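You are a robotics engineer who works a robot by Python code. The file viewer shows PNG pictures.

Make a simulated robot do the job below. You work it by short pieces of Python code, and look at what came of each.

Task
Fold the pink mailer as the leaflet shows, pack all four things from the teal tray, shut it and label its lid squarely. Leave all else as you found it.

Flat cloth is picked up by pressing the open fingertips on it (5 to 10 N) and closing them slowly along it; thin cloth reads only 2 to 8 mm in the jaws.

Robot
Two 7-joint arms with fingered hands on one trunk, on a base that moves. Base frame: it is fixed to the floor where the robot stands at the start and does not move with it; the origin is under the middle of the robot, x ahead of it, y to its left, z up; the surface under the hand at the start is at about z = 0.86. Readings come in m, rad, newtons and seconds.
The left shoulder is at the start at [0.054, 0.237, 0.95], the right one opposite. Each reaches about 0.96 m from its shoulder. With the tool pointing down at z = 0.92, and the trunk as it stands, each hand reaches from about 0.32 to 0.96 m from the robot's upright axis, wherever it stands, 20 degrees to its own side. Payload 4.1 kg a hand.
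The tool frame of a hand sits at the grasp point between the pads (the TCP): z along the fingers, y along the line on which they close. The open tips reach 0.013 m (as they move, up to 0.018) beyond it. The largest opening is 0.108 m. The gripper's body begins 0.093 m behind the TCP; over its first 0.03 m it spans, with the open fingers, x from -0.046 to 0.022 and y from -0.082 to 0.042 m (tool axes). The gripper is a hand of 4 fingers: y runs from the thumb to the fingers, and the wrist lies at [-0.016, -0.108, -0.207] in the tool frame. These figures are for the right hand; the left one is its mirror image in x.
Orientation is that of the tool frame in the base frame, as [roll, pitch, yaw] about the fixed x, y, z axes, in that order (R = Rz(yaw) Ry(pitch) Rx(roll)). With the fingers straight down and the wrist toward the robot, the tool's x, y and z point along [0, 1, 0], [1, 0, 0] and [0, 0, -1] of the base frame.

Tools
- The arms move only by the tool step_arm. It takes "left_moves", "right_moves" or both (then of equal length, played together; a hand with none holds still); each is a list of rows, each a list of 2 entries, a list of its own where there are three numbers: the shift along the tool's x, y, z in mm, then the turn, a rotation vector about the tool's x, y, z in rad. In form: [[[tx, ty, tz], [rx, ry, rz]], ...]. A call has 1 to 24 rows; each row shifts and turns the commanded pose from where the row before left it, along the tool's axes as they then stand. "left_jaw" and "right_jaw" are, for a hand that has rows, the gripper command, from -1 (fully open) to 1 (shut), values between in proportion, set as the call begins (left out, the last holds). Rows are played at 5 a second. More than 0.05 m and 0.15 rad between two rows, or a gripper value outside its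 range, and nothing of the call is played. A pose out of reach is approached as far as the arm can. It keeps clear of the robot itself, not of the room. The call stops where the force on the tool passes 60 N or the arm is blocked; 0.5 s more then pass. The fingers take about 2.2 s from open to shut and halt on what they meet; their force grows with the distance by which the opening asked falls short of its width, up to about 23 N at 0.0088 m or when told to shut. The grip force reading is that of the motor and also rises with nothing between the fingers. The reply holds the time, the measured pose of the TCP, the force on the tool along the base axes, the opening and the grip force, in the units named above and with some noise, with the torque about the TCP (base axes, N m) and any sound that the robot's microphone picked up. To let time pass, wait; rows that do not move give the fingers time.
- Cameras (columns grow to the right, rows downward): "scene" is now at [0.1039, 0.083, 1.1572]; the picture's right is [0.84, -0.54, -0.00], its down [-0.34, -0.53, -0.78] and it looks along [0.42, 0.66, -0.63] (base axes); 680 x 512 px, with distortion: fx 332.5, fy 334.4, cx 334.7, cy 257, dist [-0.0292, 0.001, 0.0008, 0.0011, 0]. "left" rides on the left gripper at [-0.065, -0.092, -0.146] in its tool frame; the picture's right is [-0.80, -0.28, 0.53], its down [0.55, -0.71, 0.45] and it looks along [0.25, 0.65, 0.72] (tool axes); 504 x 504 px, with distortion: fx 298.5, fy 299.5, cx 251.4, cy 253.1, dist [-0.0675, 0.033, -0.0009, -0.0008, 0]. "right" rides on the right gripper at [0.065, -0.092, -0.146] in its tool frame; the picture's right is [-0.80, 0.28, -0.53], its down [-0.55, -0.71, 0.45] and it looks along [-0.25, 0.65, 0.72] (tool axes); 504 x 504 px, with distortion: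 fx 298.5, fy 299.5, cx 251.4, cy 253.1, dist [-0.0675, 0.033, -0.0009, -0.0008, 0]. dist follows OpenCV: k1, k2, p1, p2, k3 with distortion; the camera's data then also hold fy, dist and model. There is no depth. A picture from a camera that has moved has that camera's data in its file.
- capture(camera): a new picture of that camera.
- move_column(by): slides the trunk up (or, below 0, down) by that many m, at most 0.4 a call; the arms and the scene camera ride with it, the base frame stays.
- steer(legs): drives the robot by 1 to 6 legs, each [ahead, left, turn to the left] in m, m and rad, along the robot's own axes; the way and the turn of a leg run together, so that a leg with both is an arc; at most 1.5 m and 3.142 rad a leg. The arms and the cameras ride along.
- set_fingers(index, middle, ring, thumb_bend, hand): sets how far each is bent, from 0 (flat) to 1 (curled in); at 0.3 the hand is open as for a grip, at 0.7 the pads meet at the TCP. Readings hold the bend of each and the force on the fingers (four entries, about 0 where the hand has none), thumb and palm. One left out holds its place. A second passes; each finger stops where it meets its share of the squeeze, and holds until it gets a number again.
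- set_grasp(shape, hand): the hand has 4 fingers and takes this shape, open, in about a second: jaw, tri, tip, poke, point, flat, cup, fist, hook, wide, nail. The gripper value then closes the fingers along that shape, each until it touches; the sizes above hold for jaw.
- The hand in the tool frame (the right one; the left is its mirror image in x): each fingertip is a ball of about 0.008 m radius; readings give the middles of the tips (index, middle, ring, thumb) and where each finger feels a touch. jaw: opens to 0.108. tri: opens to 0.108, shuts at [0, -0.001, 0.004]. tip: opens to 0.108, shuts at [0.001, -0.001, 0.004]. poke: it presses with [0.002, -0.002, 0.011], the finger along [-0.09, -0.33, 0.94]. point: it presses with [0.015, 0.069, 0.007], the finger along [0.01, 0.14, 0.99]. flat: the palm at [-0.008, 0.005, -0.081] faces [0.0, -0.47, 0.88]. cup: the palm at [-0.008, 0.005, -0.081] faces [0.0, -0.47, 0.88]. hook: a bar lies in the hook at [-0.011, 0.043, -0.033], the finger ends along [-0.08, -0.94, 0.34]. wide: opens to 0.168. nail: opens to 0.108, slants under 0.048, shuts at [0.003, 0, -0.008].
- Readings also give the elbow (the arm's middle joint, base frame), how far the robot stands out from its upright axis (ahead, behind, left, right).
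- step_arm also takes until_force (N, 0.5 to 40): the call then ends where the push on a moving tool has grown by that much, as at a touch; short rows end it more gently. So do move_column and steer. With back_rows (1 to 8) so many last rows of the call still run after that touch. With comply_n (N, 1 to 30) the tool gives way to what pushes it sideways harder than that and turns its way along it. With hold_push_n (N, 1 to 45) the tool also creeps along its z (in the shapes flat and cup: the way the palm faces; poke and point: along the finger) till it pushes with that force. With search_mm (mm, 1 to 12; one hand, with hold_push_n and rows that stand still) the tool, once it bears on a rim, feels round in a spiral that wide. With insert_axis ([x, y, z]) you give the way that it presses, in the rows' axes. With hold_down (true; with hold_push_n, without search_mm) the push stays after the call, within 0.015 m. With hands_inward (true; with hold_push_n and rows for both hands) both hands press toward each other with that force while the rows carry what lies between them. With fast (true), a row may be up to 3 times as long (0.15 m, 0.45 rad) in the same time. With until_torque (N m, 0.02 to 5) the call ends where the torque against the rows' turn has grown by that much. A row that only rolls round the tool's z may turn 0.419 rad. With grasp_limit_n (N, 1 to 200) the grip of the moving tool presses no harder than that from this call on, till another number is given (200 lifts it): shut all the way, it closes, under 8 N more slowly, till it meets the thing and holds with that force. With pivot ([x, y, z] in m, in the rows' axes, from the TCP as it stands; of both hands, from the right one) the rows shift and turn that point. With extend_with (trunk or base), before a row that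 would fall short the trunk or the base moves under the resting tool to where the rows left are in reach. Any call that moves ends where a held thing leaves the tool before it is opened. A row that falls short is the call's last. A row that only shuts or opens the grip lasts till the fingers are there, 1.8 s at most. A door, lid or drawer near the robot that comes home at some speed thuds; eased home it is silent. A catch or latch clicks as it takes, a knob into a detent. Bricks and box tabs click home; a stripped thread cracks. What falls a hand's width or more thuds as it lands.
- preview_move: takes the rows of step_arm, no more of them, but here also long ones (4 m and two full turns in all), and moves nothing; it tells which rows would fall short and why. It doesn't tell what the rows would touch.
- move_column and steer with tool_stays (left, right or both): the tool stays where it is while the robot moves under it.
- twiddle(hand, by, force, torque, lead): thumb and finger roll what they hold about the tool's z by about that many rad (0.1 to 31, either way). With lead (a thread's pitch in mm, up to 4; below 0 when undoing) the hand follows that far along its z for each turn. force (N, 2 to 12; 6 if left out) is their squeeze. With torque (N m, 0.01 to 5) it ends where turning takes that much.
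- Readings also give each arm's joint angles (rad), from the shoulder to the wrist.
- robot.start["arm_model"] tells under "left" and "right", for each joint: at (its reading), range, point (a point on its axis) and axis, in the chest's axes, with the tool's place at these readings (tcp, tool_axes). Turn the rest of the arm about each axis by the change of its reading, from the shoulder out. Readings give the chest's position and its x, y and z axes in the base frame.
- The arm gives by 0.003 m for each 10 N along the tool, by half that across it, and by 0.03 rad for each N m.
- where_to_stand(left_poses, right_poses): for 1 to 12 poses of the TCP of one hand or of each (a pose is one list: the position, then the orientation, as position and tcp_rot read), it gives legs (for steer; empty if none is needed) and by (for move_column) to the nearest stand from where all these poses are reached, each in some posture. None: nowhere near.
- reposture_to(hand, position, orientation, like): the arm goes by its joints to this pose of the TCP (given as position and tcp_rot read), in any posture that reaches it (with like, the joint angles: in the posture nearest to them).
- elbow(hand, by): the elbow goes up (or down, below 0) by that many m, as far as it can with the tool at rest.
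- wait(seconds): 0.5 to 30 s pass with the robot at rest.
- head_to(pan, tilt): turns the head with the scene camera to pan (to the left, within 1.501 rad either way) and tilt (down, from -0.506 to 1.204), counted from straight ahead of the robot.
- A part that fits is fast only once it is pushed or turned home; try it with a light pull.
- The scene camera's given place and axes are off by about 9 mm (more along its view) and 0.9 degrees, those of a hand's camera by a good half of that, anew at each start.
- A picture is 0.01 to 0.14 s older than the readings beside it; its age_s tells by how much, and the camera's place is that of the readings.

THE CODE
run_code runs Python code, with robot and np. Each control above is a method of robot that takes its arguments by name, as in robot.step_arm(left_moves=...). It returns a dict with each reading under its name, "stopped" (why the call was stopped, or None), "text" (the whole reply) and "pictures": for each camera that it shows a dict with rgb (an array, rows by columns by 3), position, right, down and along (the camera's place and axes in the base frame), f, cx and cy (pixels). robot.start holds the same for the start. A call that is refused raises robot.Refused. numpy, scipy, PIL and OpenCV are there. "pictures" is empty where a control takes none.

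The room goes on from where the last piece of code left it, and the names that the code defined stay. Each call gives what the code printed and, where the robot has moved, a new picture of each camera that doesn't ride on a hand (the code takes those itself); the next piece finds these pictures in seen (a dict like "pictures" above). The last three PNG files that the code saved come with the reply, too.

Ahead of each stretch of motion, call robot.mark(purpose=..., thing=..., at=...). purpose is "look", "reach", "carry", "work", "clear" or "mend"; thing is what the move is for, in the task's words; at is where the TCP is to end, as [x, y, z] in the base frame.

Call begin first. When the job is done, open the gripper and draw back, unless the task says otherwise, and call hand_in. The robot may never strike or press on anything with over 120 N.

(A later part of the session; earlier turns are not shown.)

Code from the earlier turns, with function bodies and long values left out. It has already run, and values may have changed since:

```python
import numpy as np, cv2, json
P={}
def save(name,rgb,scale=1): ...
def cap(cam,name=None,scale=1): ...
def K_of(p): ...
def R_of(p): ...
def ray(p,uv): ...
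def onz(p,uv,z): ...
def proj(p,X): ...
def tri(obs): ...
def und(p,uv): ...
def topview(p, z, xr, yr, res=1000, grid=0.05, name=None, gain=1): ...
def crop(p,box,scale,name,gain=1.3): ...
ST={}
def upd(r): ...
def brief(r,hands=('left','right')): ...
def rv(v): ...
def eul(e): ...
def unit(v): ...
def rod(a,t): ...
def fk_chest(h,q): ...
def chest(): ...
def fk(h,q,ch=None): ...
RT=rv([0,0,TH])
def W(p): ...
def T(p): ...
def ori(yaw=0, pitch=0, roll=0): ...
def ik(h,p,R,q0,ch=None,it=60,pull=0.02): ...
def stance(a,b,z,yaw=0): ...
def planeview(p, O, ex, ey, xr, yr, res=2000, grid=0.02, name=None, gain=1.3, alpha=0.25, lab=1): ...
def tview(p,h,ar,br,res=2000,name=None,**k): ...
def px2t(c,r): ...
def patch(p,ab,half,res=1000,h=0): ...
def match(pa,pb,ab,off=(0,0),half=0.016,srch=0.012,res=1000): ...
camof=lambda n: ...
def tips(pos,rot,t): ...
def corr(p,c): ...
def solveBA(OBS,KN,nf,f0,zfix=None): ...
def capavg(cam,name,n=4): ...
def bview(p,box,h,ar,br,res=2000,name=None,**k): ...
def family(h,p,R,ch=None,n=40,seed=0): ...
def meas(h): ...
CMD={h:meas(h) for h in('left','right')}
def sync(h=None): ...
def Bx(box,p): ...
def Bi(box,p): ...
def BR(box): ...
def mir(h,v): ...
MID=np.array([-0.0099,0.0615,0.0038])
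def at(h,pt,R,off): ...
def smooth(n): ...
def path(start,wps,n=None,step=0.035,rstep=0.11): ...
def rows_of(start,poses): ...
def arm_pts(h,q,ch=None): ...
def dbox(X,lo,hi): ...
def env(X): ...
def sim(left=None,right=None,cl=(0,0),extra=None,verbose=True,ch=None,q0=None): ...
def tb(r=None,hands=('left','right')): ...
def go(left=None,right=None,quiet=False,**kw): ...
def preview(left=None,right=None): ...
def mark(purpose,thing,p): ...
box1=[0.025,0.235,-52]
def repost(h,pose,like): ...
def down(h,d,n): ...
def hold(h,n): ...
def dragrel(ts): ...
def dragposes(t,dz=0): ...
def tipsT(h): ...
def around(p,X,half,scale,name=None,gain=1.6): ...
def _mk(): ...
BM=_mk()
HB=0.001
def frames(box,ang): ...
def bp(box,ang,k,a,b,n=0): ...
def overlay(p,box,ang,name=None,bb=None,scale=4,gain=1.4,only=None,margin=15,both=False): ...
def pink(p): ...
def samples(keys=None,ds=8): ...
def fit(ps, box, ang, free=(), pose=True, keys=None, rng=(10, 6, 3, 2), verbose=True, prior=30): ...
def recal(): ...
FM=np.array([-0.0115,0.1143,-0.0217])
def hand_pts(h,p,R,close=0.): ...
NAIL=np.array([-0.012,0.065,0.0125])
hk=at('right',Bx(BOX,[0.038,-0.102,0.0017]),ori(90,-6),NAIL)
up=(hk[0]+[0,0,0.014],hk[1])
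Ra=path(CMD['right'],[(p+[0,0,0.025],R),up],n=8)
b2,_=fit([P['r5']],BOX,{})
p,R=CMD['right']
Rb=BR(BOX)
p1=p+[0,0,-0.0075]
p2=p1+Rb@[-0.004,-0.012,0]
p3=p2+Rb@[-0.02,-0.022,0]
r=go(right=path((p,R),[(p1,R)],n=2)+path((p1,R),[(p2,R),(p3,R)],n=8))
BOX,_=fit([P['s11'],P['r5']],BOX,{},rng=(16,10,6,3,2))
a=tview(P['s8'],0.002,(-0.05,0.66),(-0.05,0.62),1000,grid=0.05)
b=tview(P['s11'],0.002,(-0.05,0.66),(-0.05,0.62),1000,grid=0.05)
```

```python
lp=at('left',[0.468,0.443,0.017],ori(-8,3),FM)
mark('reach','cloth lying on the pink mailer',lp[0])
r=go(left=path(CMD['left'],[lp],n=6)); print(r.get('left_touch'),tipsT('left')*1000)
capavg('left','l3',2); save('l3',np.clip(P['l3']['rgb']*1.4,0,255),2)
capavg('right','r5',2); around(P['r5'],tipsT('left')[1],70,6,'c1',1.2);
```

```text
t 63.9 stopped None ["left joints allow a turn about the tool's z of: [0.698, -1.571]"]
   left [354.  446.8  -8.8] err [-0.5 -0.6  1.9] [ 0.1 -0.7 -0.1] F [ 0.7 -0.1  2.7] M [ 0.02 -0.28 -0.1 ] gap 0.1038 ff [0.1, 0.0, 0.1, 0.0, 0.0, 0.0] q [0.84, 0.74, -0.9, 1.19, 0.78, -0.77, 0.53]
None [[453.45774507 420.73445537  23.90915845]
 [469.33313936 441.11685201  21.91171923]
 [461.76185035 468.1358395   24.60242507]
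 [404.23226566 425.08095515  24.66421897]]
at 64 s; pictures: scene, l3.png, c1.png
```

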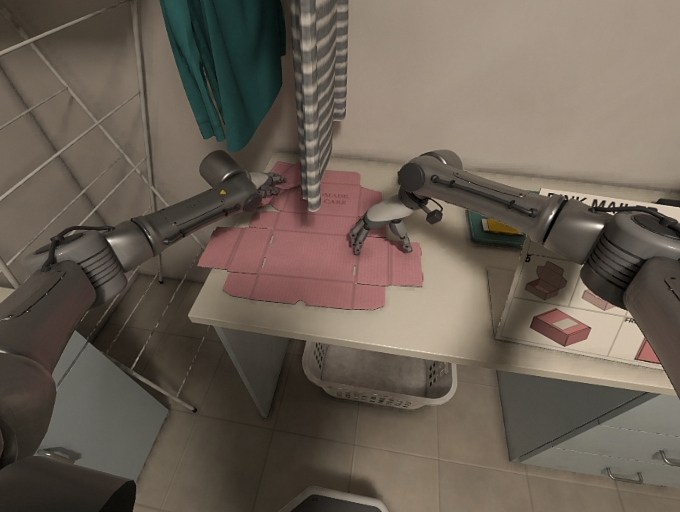

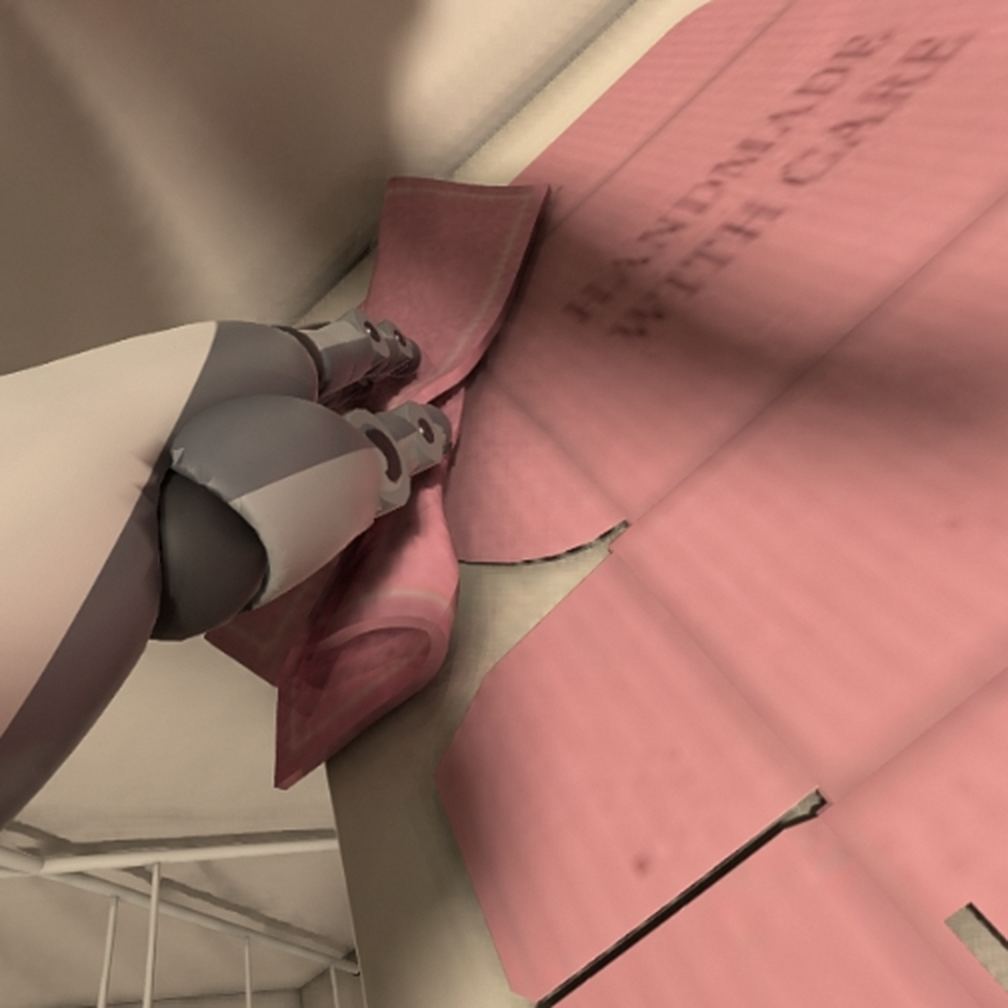

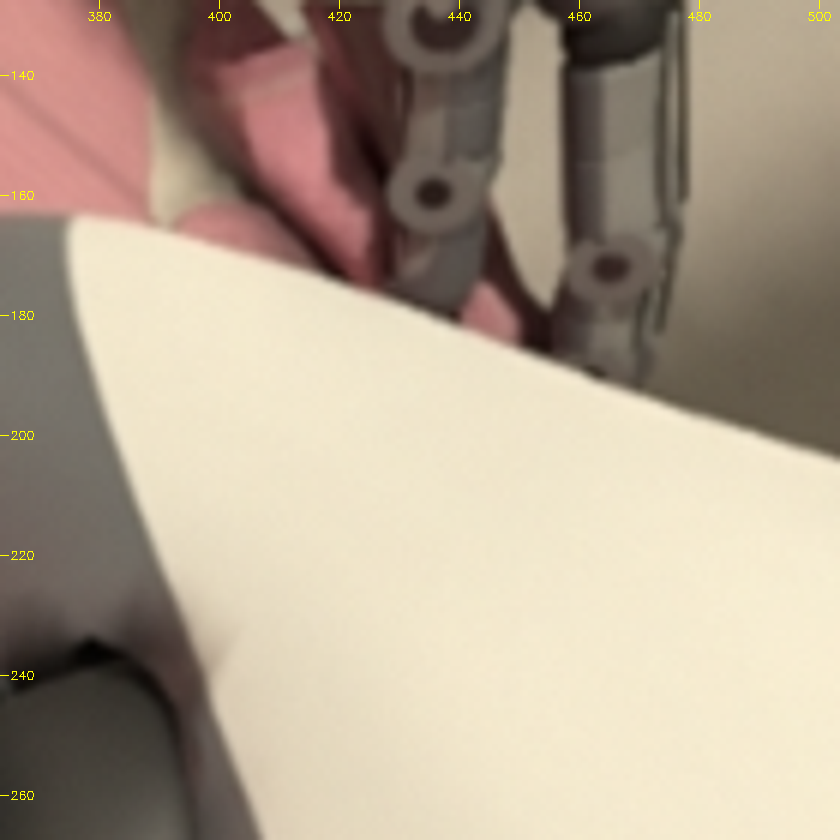

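```python
p,R=CMD['right']; d=np.array([-0.06,-0.055,0])
mark('work','pink mailer',p+[-0.16,-0.10,0])
r=go(left=down('left',-0.0015,1),right=path((p,R),[(p+d,R)],n=9)); print(r.get('right_touch'))
capavg('scene','s11'); capavg('left','l3',2)
BOX,_=fit([P['s11']],[BOX[0]+d[0],BOX[1]+d[1],BOX[2]-3],{},rng=(16,10,6,3,2))
print(Bi(BOX,meas('right')[0]+meas('right')[1]@NAIL))
save('l3',np.clip(P['l3']['rgb']*1.4,0,255),2)
overlay(P['s11'],BOX,{},'c1',scale=4,margin=40);
```

```text
t 66.4 stopped None ["left joints allow a turn about the tool's z of: [0.698, -1.571]", "right joints allow a turn about the tool's z of: [2.269, -2.618]"]
   left [354.2 447.3  -9.7] err [-0.3 -0.  -0.5] [ 0.2 -0.2  0.2] F [ 0.2 -0.8  0.2] M [ 0.01 -0.01  0.  ] gap 0.1038 ff [0.0, 0.0, 0.1, 0.0, 0.0, 0.0] q [0.84, 0.74, -0.9, 1.19, 0.78, -0.78, 0.53]
   right [166.3  55.8  21.4] err [0.1 3.2 3. ] [ 0.8 -0.3  0. ] F [1.9 3.  7.6] M [ 0.45 -0.09 -0.1 ] gap 0.1042 ff [0.0, 9.7, 0.0, 0.0, 0.0, 0.0] q [1.11, 0.71, -1.24, 1.64, 1.56, -0.99, -0.54]
[None, [-0.0083, 0.0642, 0.0113], None, None]
fit box [0.1496, 0.2326, -0.9789] {} n [214] med 0.33 {}
[ 0.03009874 -0.1132729   0.00093052]
at 66 s; pictures: scene, l3.png, c1.png
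```

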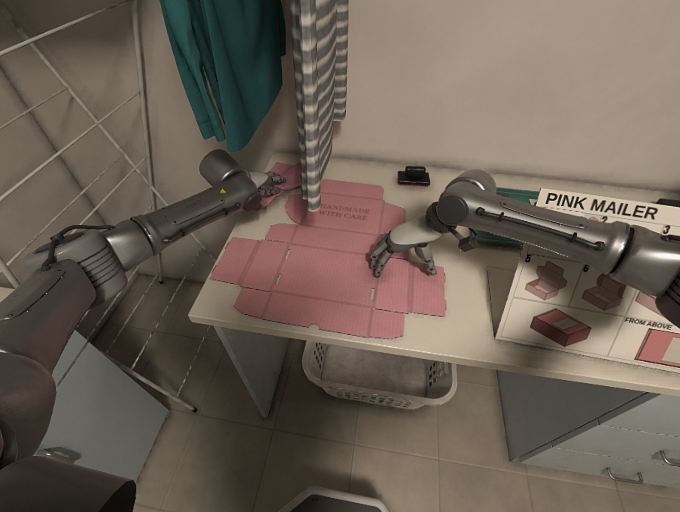

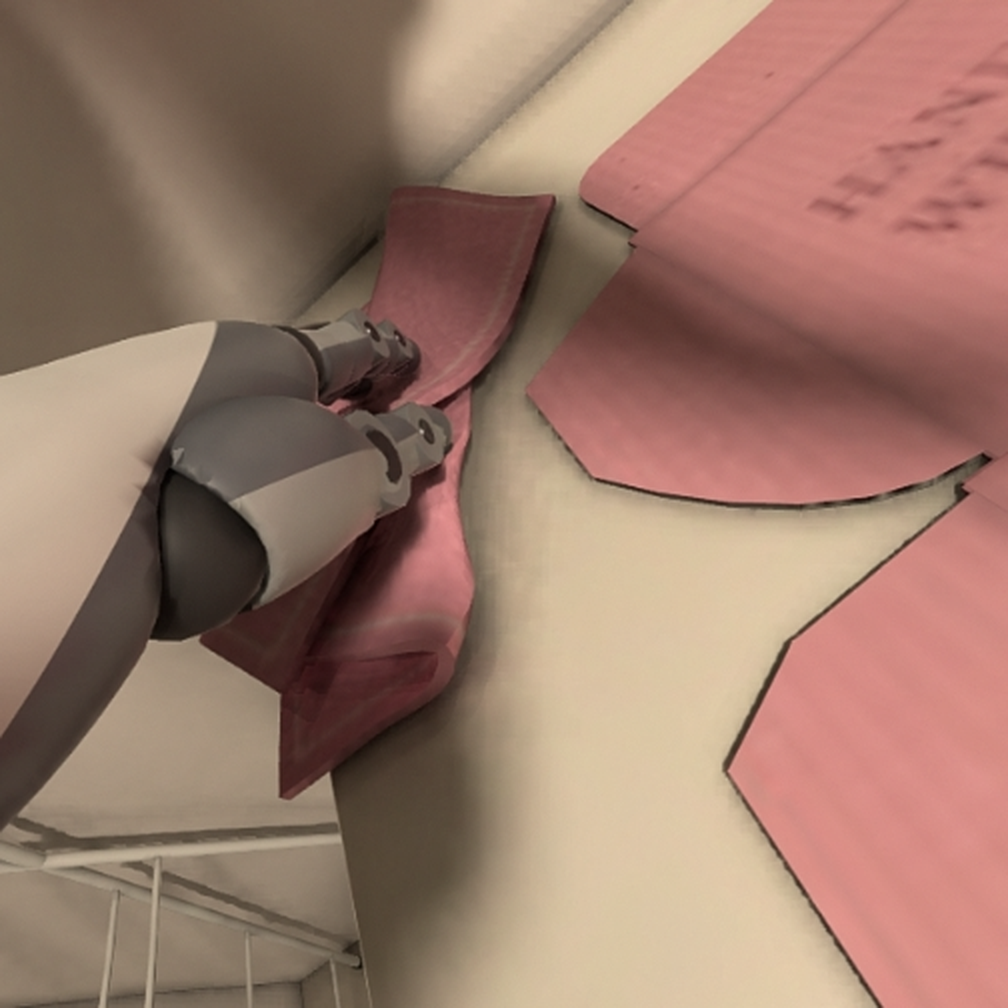

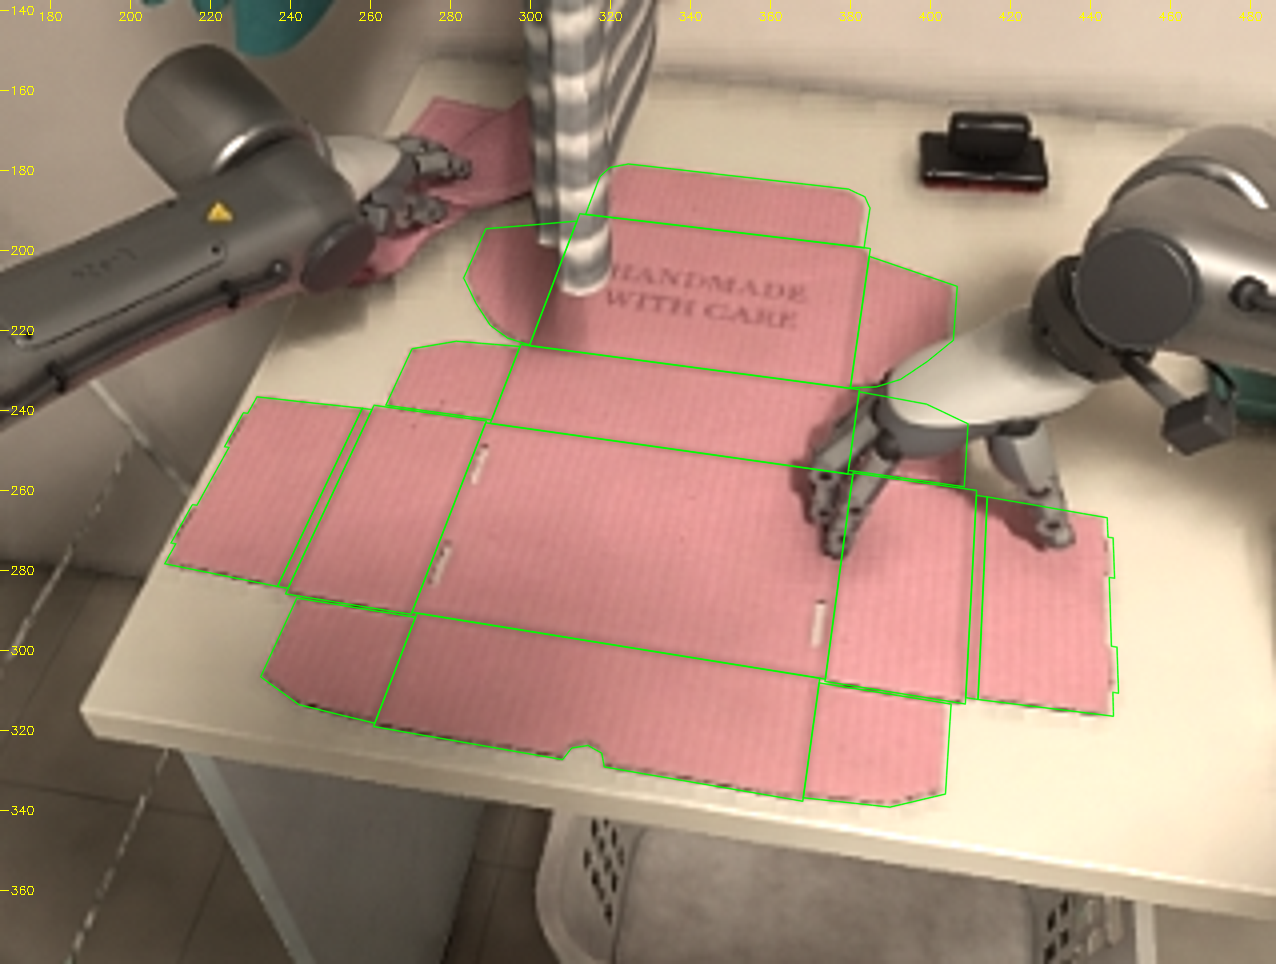

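```python
p,R=CMD['right']; nail=p+R@NAIL
ra=at('right',nail+[0,0,0.002],R,NAIL); rb=at('right',nail+[-0.118,-0.006,0.002],ori(73,-6),NAIL)
pl,Rl=CMD['left']
lw=[(pl+[-0.01,0,0.032],Rl),(np.array([0.15,0.44,0.05]),ori(-12,15)),(np.array([-0.02,0.38,0.07]),ori(-20,45))]
La=path(CMD['left'],lw,n=17); Ra=[ra]+path(ra,[rb],n=16)
q=sim(La,Ra,cl=('flat',0))
bpred=[0.073,0.23,-20]
def wallpose(h,box,th,pitch,r=0.056,b=0.03,yawoff=0):
    t=np.radians(th); return Bx(box,[-0.0745-r*np.cos(t),b,HB+r*np.sin(t)]),ori(box[2]+yawoff,pitch)
seq=[(wallpose('left',bpred,0,78)[0]+[-0.05,0.017,0],ori(-20,78)),wallpose('left',bpred,0,78),wallpose('left',box1,0,78)]+[wallpose('left',box1,t,78-t*0.78) for t in(30,60,90,120)]
q2=sim(path(La[-1],seq),None,cl=(0.8,0),q0=q)
preview(La+seq,None)
```

```text
n 17 joint margin {'left': (np.float64(0.25), 15), 'right': (np.float64(0.32), 16)} {'left': [-0.48, 0.68, -0.32, 2.27, -0.5, -0.18, 0.95], 'right': [0.88, 0.87, -1.27, 2.19, 0.95, -0.98, 0.24]}
   l:table 26@0 thumb | l:teal -9@3 wrist | r:table -1@13 middle
  n 29 joint margin {'left': (np.float64(0.07), 28)} {'left': [1.81, 0.96, -2.49, 2.24, 0.41, -0.37, 1.42]}
   l:table 11@13 thumb | l:body 20@7 elbow
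every row is in reach
left fingertips at the last pose, as now bent (base frame): [[0.246, 0.313, 0.907], [0.268, 0.328, 0.901], [0.271, 0.353, 0.907], [0.205, 0.335, 0.924]]
at 66 s; pictures: scene
```

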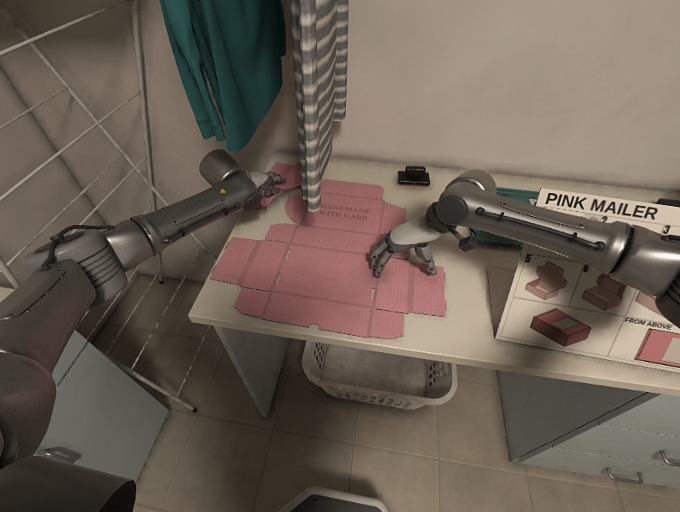

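```python
def earpose(box,th,r=0.03,b=-0.166,pitch=88):
    # right hand pinching the right rear ear, back wall at angle th
    Rh=rod(np.array([0,-1.,0]),np.radians(th)); c=np.array([0.0745,0,HB])
    return Bx(box,c+Rh@np.array([r,b,0])), BR(box)@Rh@ori(90,pitch)
box2=[0.025,0.15,-52]
seqL=path((np.array([-0.02,0.38,0.07]),ori(-20,45)),seq+[at('left',Bx(box1,[-0.025,0.06,0.01]),ori(-52,-6),MID),at('left',Bx(box2,[-0.025,0.06,0.01]),ori(-52,-6),MID)])
seqR=path(rb,[at('right',Bx(box1,[0.03,0,0.01]),ori(38,-3),MID),(earpose(box1,0)[0]+[-0.06,-0.05,0.06],ori(38,50)),earpose(box1,0),earpose(box1,30),earpose(box1,60),earpose(box2,60),earpose(box2,90),earpose(box2,120),(earpose(box2,90)[0]+[-0.04,-0.03,0.05],ori(38,30)),at('right',Bx(box2,[0,-0.25,-0.025]),ori(38,65),MID),at('right',Bx(box2,[0,-0.13,0.12]),ori(38,20),MID),at('right',Bx(box2,[0,-0.08,0.03]),ori(38,0),MID)])
for a,b,z in((-0.46,0.12,1.26),(-0.56,0.12,1.26),(-0.56,0.18,1.26),(-0.62,0.15,1.26),(-0.56,0.15,1.16),(-0.62,0.15,1.16)):
    print(a,b,z); ch=stance(a,b,z); ST0=ST['chest position']; ST['chest position']=ch[0]
    q0={h:ik(h,W(s[0][0]),RT@s[0][1],q[h],ch)[0] for h,s in(('left',seqL),('right',seqR))}
    sim(seqL,None,ch=ch,q0=q0); sim(None,seqR,ch=ch,q0=q0); ST['chest position']=ST0
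```

```text
-0.46 0.12 1.26
  n 33 joint margin {'left': (np.float64(0.0), 26)} {'left': [1.55, 1.0, -2.29, 2.22, 0.12, -0.49, 1.55]}
   l:table 1@28 middle | l:body 13@7 elbow
  n 82 joint margin {'right': (np.float64(-0.19), 76)} {'right': [0.48, 0.69, -1.28, 2.51, 0.13, -1.52, 0.96]}
   r:table -4@32 thumb | r:body 27@71 cam
-0.56 0.12 1.26
  n 33 joint margin {'left': (np.float64(0.06), 26)} {'left': [1.72, 0.82, -2.44, 1.76, -0.55, -0.06, 2.42]}
   l:table 1@28 middle | l:body 23@7 elbow
  n 82 joint margin {'right': (np.float64(0.07), 75)} {'right': [0.17, 0.07, -0.17, 2.17, -2.78, 1.71, 2.87]}
   r:table -4@32 thumb | r:body 21@23 elbow
-0.56 0.18 1.26
  n 33 joint margin {'left': (np.float64(-0.02), 26)} {'left': [1.71, 0.72, -2.38, 1.86, 0.09, -0.23, 1.86]}
   l:table 1@28 middle | l:body -26@7 elbow
  n 82 joint margin {'right': (np.float64(-0.03), 76)} {'right': [0.96, 1.05, -1.59, 2.38, 0.3, -0.99, 1.24]}
   r:table -4@32 thumb
-0.62 0.15 1.26
  n 33 joint margin {'left': (np.float64(0.25), 26)} {'left': [1.65, 0.74, -2.29, 1.51, -0.69, 0.14, 2.58]}
   l:table 1@28 middle | l:body 9@7 elbow
  n 82 joint margin {'right': (np.float64(0.1), 75)} {'right': [1.09, 0.95, -1.62, 2.21, 0.42, -0.91, 1.24]}
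   r:table -4@32 thumb
-0.56 0.15 1.16
  n 33 joint margin {'left': (np.float64(0.11), 32)} {'left': [1.95, 0.84, -2.4, 1.8, -0.88, 0.12, 2.89]}
   l:table 1@28 middle | l:body -11@7 elbow
  n 82 joint margin {'right': (np.float64(-0.04), 73)} {'right': [0.39, 0.13, -0.04, 2.29, -2.64, 2.0, 3.0]}
   r:table -4@32 thumb | r:body 30@24 elbow
-0.62 0.15 1.16
  n 33 joint margin {'left': (np.float64(0.1), 32)} {'left': [1.73, 0.89, -2.07, 1.56, -1.04, 0.4, 2.91]}
   l:table 1@28 middle | l:body 7@7 elbow
  n 82 joint margin {'right': (np.float64(0.0), 74)} {'right': [0.49, 0.19, -0.05, 2.09, -2.6, 1.89, 3.0]}
   r:table -4@32 thumb
at 66 s; pictures: none, as the robot has not moved
```

```python
lw=[(pl+[-0.02,0,0.032],ori(-8,8)),(np.array([0.15,0.44,0.045]),ori(-12,18)),(np.array([-0.02,0.39,0.07]),ori(-20,45))]
La=path(CMD['left'],lw,n=17); La+=[La[-1]]*3
Ra=[ra]+path(ra,[rb],n=16); Ra+=path(rb,[(rb[0]+[0,0,0.035],rb[1])],n=3)
mark('work','pink mailer',rb[0])
r=go(La,Ra)
mark('reach','front wall of the pink mailer',[-0.04,0.30,0.0])
r=robot.steer(legs=[[-0.14,0,0]],tool_stays='both'); tb(r); print(T(ST['chest position']))
r=robot.set_grasp(shape='jaw',hand='left'); upd(r); sync()
r=robot.head_to(pan=0.15,tilt=0.85) if False else None
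capavg('scene','s12'); capavg('left','l4',2); capavg('right','r6',2)
BOX,_=fit([P['s12']],bpred,{},rng=(20,14,10,6,3,2))
fit([P['l4']],BOX,{}); fit([P['r6']],BOX,{})
overlay(P['s12'],BOX,{},'c1',scale=4,margin=60);
```

```text
t 71.5 stopped None ["left joints allow a turn about the tool's z of: [5.061, -1.047]", "right joints allow a turn about the tool's z of: [1.396, -3.665]"]
   left [-18.5 389.4  70.7] err [ 1.5 -0.6  0.7] [0.  0.2 0.3] F [-0.1 -0.3 -0.1] M [0.04 0.01 0.01] gap 0.1038 ff [0.0, 0.0, 0.0, 0.0, 0.0, 0.0] q [-0.49, 0.68, -0.3, 2.28, -0.4, -0.19, 0.85]
   right [28.4 55.5 52.7] err [-1.2  3.1 -0.5] [ 0.2  0.1 -0. ] F [-0.3 -0.5 -0.4] M [ 0.02  0.01 -0.02] gap 0.1042 ff [0.1, 0.1, 0.0, 0.1, 0.0, 0.0] q [0.95, 0.91, -1.26, 2.24, 1.01, -0.99, 0.28]
t 74.9 stopped None []
   left [-18.4 388.9  68.8] err [ 1.6 -1.1 -1.2] [0.  0.2 0.3] F [-0.1  0.   0.2] M [ 0.05 -0.02  0.02] gap 0.1038 ff [0.1, 0.0, 0.0, 0.1, 0.2, 0.0] q [-0.09, 0.72, -0.39, 2.04, -0.26, -0.28, 0.87]
   right [30.1 54.  53. ] err [ 0.5  1.7 -0.2] [ 0.2  0.1 -0. ] F [ 0.3 -0.3  0.1] M [0.04 0.   0.04] gap 0.1042 ff [0.0, 0.0, 0.1, 0.1, 0.1, 0.0] q [1.11, 0.78, -1.24, 1.78, 1.35, -0.93, -0.09]
[-0.59661488  0.11977353  0.4021    ]
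fit box [0.0614, 0.227, -18.0726] {} n [193] med 0.41 {}
fit box [0.0585, 0.2184, -17.7628] {} n [96] med 1.24 {}
fit box [0.0631, 0.2299, -18.2462] {} n [101] med 0.3 {}
at 76 s; pictures: scene, c1.png
```

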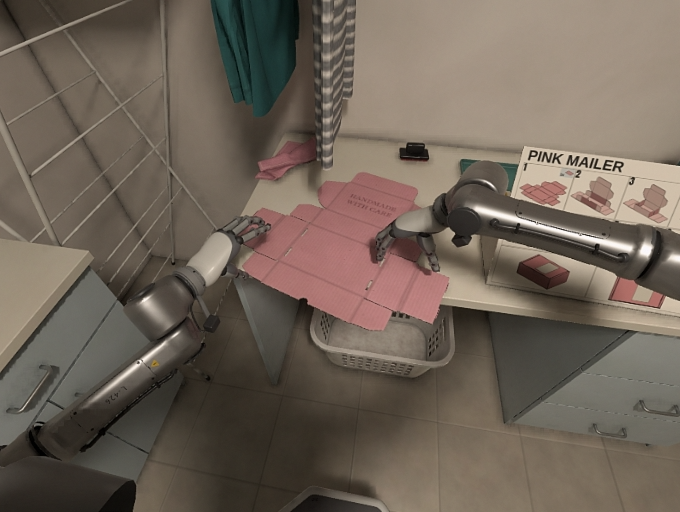

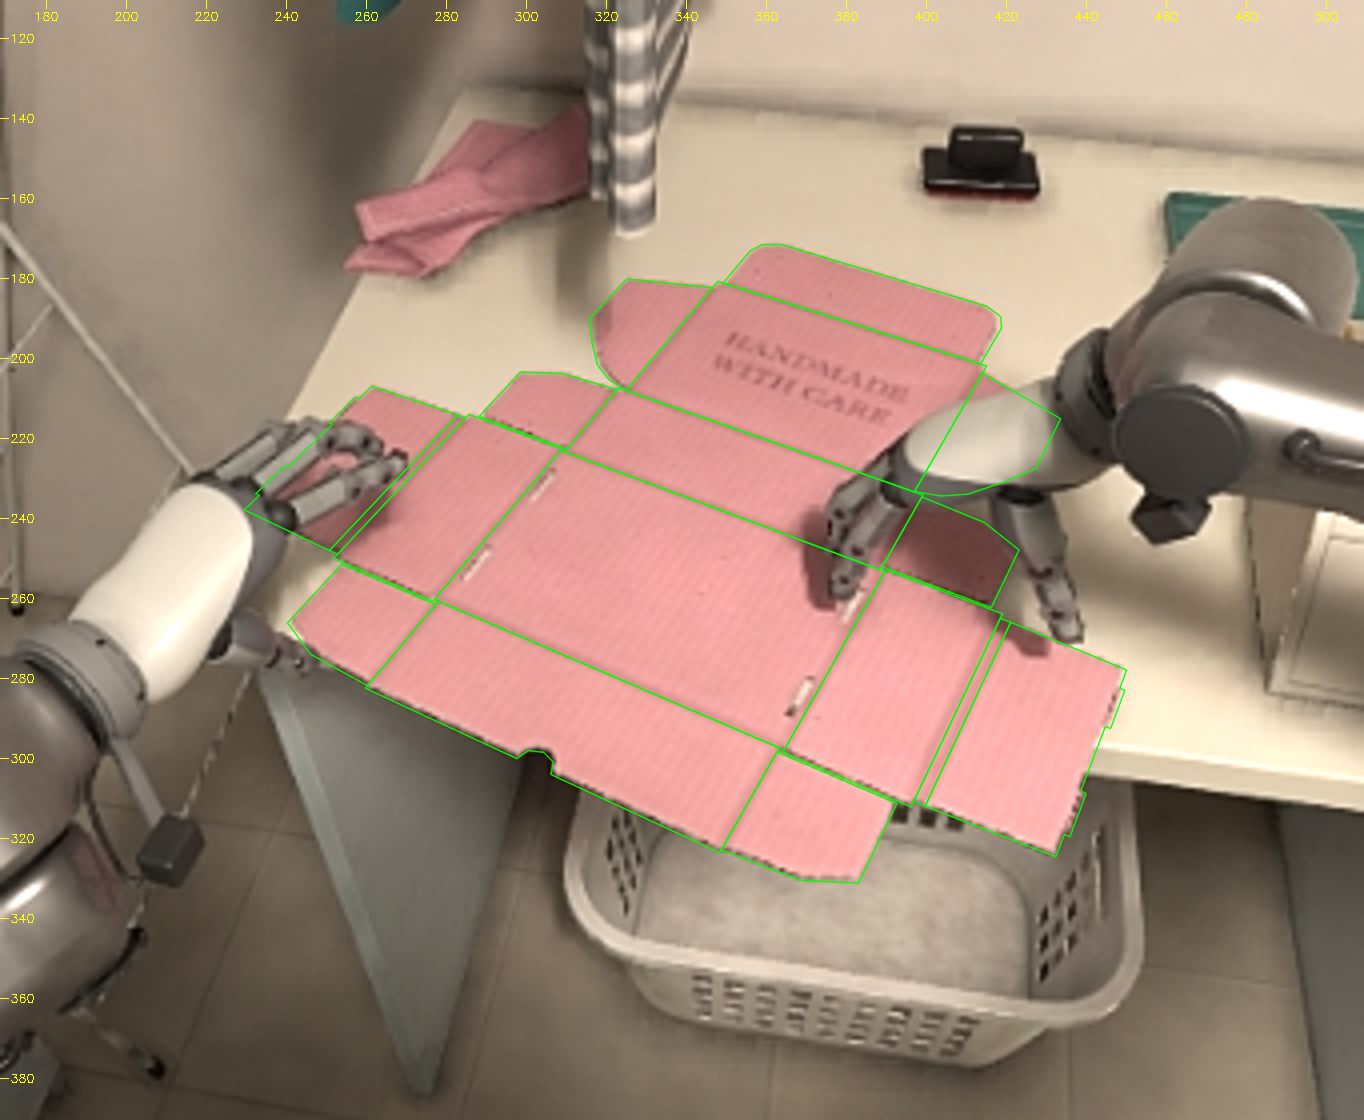

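```python
BOX=[0.062,0.228,-18.1]
pin=wallpose('left',BOX,0,80,r=0.056,b=0.032); hd=BR(BOX)[:,0]
La=path(CMD['left'],[(np.array([-0.105,0.345,0.045]),ori(-19,66)),(pin[0]-hd*0.045+[0,0,0.002],pin[1]),pin],n=12)
def boxobs(box,ang,keys=None):
    F=frames(box,ang); pts=[];
    for k in (keys or BM):
        o=np.array(BM[k][3],np.float32); lo,hi=o.min(0),o.max(0)
        g=np.array([(a,b) for a in np.linspace(lo[0],hi[0],int((hi[0]-lo[0])/5)+2) for b in np.linspace(lo[1],hi[1],int((hi[1]-lo[1])/5)+2) if cv2.pointPolygonTest(o,(float(a),float(b)),True)>-0.6])
        pts.append((k,F[k][1]+np.c_[g/1000,np.zeros(len(g))]@F[k][0].T))
    from scipy.spatial import cKDTree
    tr={k:cKDTree(p) for k,p in pts}
    return lambda X,i=0:{k:t.query(X)[0]-0.001 for k,t in tr.items()}
q=sim(La,None,cl=(0.4,0),extra=boxobs(BOX,{}))
mark('reach','front wall of the pink mailer',pin[0])
r=go(left=La,left_jaw=0.1)
capavg('left','l5',2); capavg('scene','s13')
overlay(P['l5'],BOX,{},'c1',scale=2,bb=(0,0,504,504));
overlay(P['s13'],BOX,{},'c2',scale=4,margin=30);
print(tipsT('left')*1000)
```

```text
n 12 joint margin {'left': (np.float64(0.41), 11)} {'left': [-0.21, 0.01, -0.17, 1.54, -0.3, 0.74, 0.31]}
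   l:table 35@11 thumb | l:body 28@9 elbow | l:front 28@11 thumb | l:efL 32@0 thumb
t 79.4 stopped None ["left joints allow a turn about the tool's z of: [3.142, -0.349]"]
   left [-51.6 299.5   1.1] err [0.5 0.5 0.1] [0.  0.  0.2] F [ 0.2 -1.3  0.2] M [ 0.02 -0.02  0.02] gap 0.0488 ff [0.0, 0.0, 0.1, 0.0, 0.1, 0.0] q [-0.22, 0.0, -0.16, 1.54, -0.32, 0.74, 0.32]
[[-44.67723764 288.21704868  32.12113202]
 [-38.95972217 305.18079327  32.79298489]
 [-37.72130488 323.48790362  32.87065941]
 [-52.96815326 301.82846995 -30.93915604]]
at 79 s; pictures: scene, c1.png, c2.png
```

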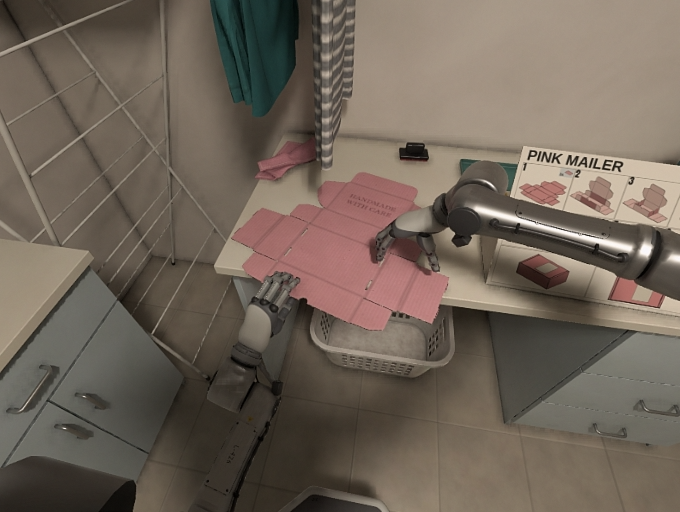

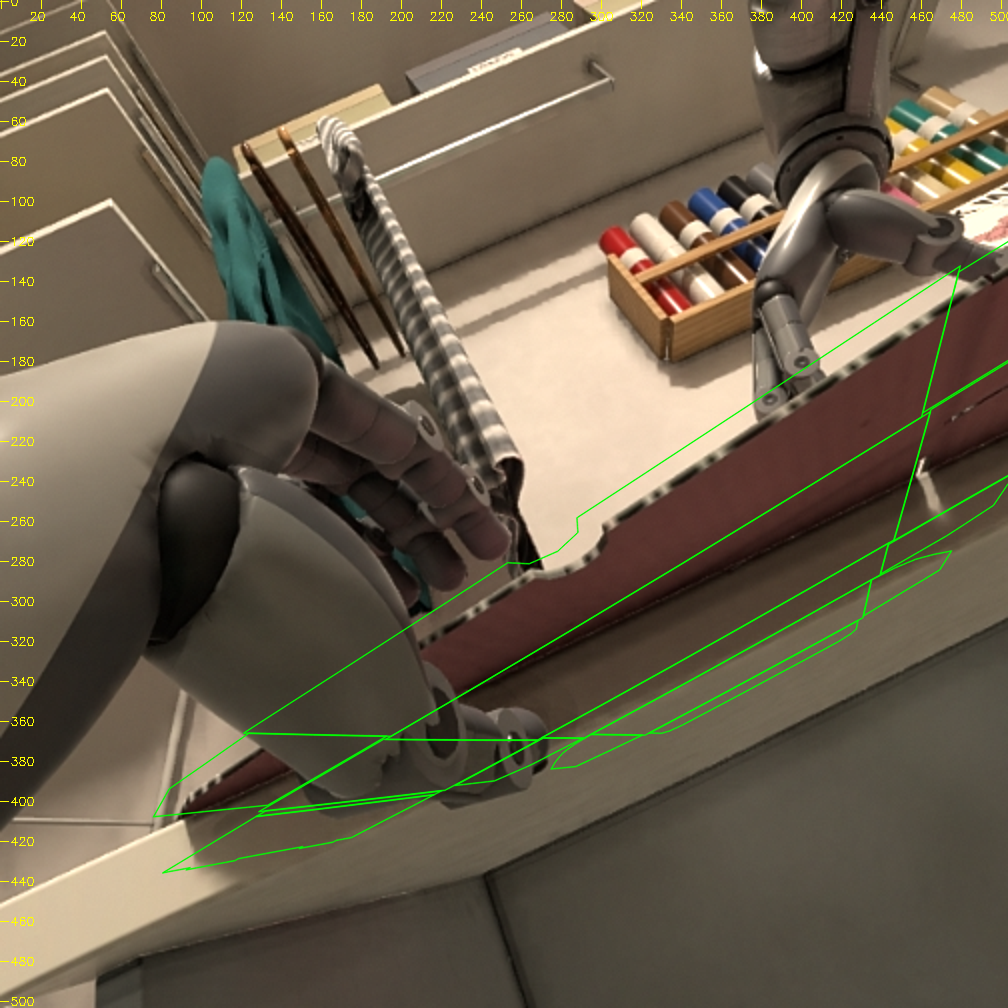

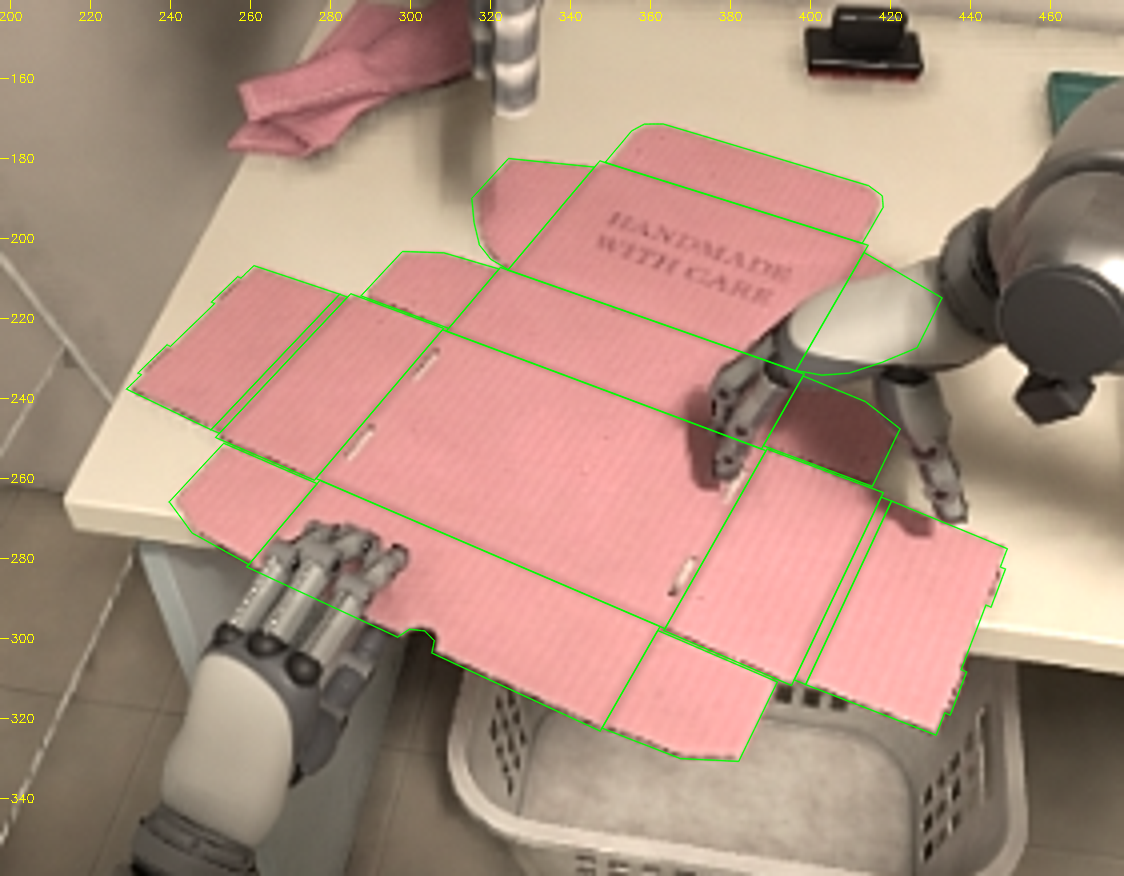

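```python
r=go(left=hold('left',4),left_jaw=1); print(r.get('left_touch'),r['left_grasp_force'])
box1=[0.025,0.238,-52]
def carry(pose,b0,b1,n):
    pl=Bi(b0,pose[0]); Rl=BR(b0).T@pose[1]; out=[]
    for t in smooth(n):
        b=np.array(b0)*(1-t)+np.array(b1)*t; out.append((Bx(b,pl),BR(b)@Rl))
    return out
La=carry(CMD['left'],BOX,box1,14)
rh=at('right',Bx(box1,[0.032,-0.005,0.0017+0.02]),ori(38,-4),NAIL)
Ra=path(CMD['right'],[rh],n=14)
q=sim(La,Ra,cl=(1,0))
mark('carry','pink mailer',La[-1][0])
r=go(La,Ra)
capavg('scene','s14'); capavg('right','r7',2)
BOX,_=fit([P['s14']],box1,{},rng=(20,14,10,6,3,2)); fit([P['r7']],BOX,{})
overlay(P['s14'],BOX,{},'c1',scale=4,margin=50);
overlay(P['r7'],BOX,{},'c2',scale=2,bb=(0,0,504,504));
```

```text
t 82.3 stopped None ["left joints allow a turn about the tool's z of: [3.142, -0.349]"]
   left [-51.1 298.2   1.4] err [ 1.  -0.7  0.4] [ 0.1 -0.1  0.1] F [-0.1 -0.4  2.6] M [ 0.09 -0.15 -0.04] gap 0.0003 ff [13.3, 6.6, 2.9, 0.1, 19.4, 0.0] q [-0.21, 0.0, -0.16, 1.54, -0.32, 0.74, 0.32]
[[-0.0049, 0.0021, 0.0048], [0.0097, 0.0022, 0.0058], [0.027, 0.001, 0.0013], [-0.0008, -0.0021, 0.0012]] 23.3
  n 14 joint margin {'left': (np.float64(0.44), 0), 'right': (np.float64(0.64), 9)} {'left': [0.1, 0.5, -0.4, 1.15, -0.16, 1.18, 0.72], 'right': [1.01, 0.49, -1.27, 1.87, 0.63, -1.22, 0.94]}
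   l:table 0@11 ring | r:table 22@13 middle
t 85.6 stopped None ["left joints allow a turn about the tool's z of: [6.283, -4.014]", "right joints allow a turn about the tool's z of: [2.094, -3.491]"]
   left [-29.7 362.4   1. ] err [0.5 1.8 0. ] [-0.3 -0.3  0.2] F [0.9 0.6 1.7] M [-0.02 -0.09  0.05] gap 0.0 ff [11.8, 5.9, 3.3, 0.0, 18.9, 0.0] q [0.09, 0.48, -0.36, 1.15, -0.2, 1.19, 0.74]
   right [-17.9 180.6  38.1] err [-0.8  0.8 -0.6] [0.2 0.1 0. ] F [-1.   0.5  0.9] M [ 0.04  0.03 -0.01] gap 0.1042 ff [0.0, 0.1, 0.1, 0.0, 0.0, 0.1] q [0.99, 0.49, -1.25, 1.88, 0.62, -1.23, 0.93]
fit box [0.0421, 0.2481, -42.5097] {} n [199] med 0.41 {}
fit box [0.0469, 0.25, -42.6946] {} n [68] med 0.23 {}
at 86 s; pictures: scene, c1.png, c2.png
```

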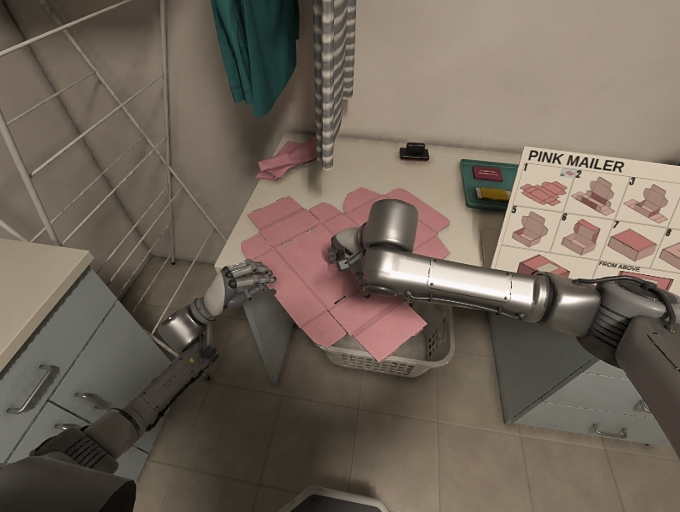

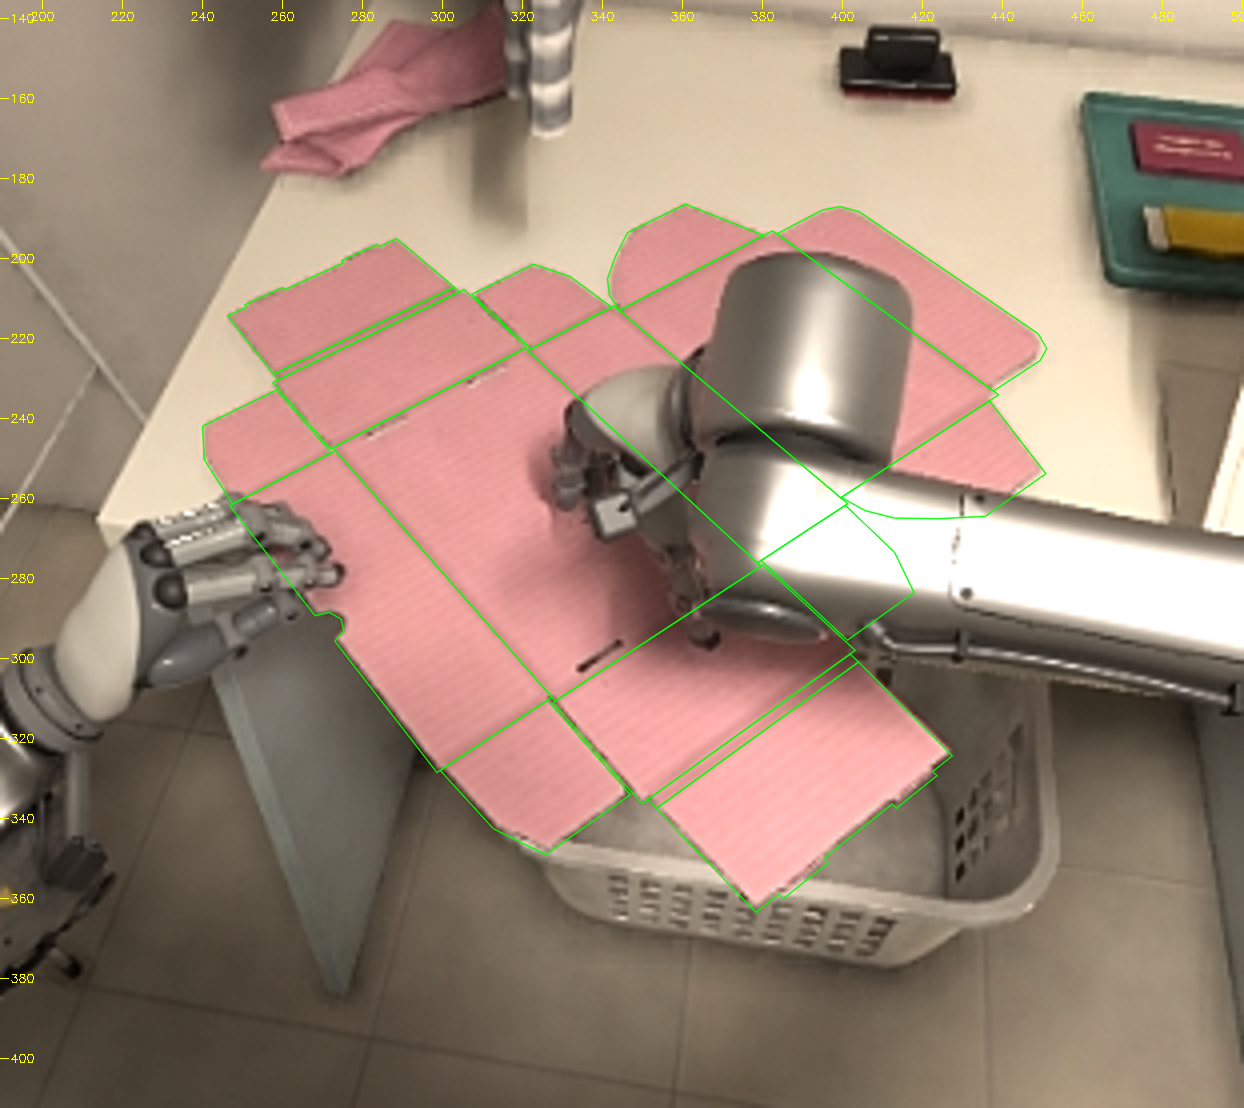

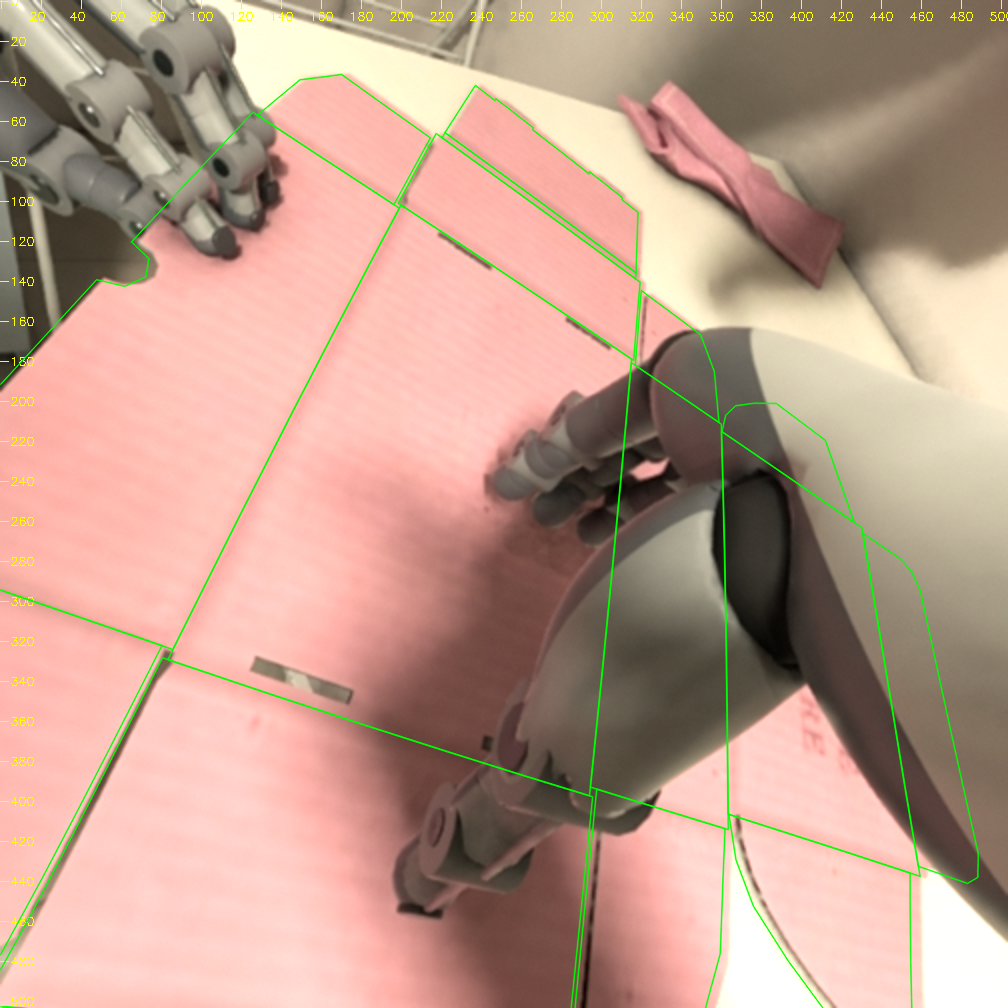

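```python
p,R=CMD['left']
La=path(CMD['left'],[(p+[0,0,0.002],R)],n=1); La+=path(La[-1],[(p+[-0.001,0,0.002],rv([0,0,np.radians(-11)])@R)],n=5)
r=go(left=La)
capavg('scene','s14'); capavg('right','r7',2)
BOX,_=fit([P['s14']],box1,{},rng=(20,14,10,6,3,2)); fit([P['r7']],BOX,{})
tview(P['s14'],0.001,(-0.25,0.35),(-0.2,0.55),1600,'t1',grid=0.05);
print(Bi(BOX,meas('left')[0]))
```

```text
t 88.1 stopped None ["left joints allow a turn about the tool's z of: [6.283, -4.887]"]
   left [-30.6 360.1   3.4] err [ 0.6 -0.4  0.4] [-0.3 -0.2  0.4] F [ 1.1  0.5 -0.3] M [-0.   -0.09  0.04] gap 0.0 ff [14.1, 5.0, 3.0, 0.1, 20.9, 0.0] q [0.2, 0.53, -0.46, 1.0, -0.2, 1.37, 0.83]
fit box [0.027, 0.2388, -49.1196] {} n [175] med 0.47 {}
fit box [0.0304, 0.243, -49.7063] {} n [58] med 0.28 {}
[-0.12943013  0.0358462   0.0034    ]
at 88 s; pictures: scene, t1.png
```

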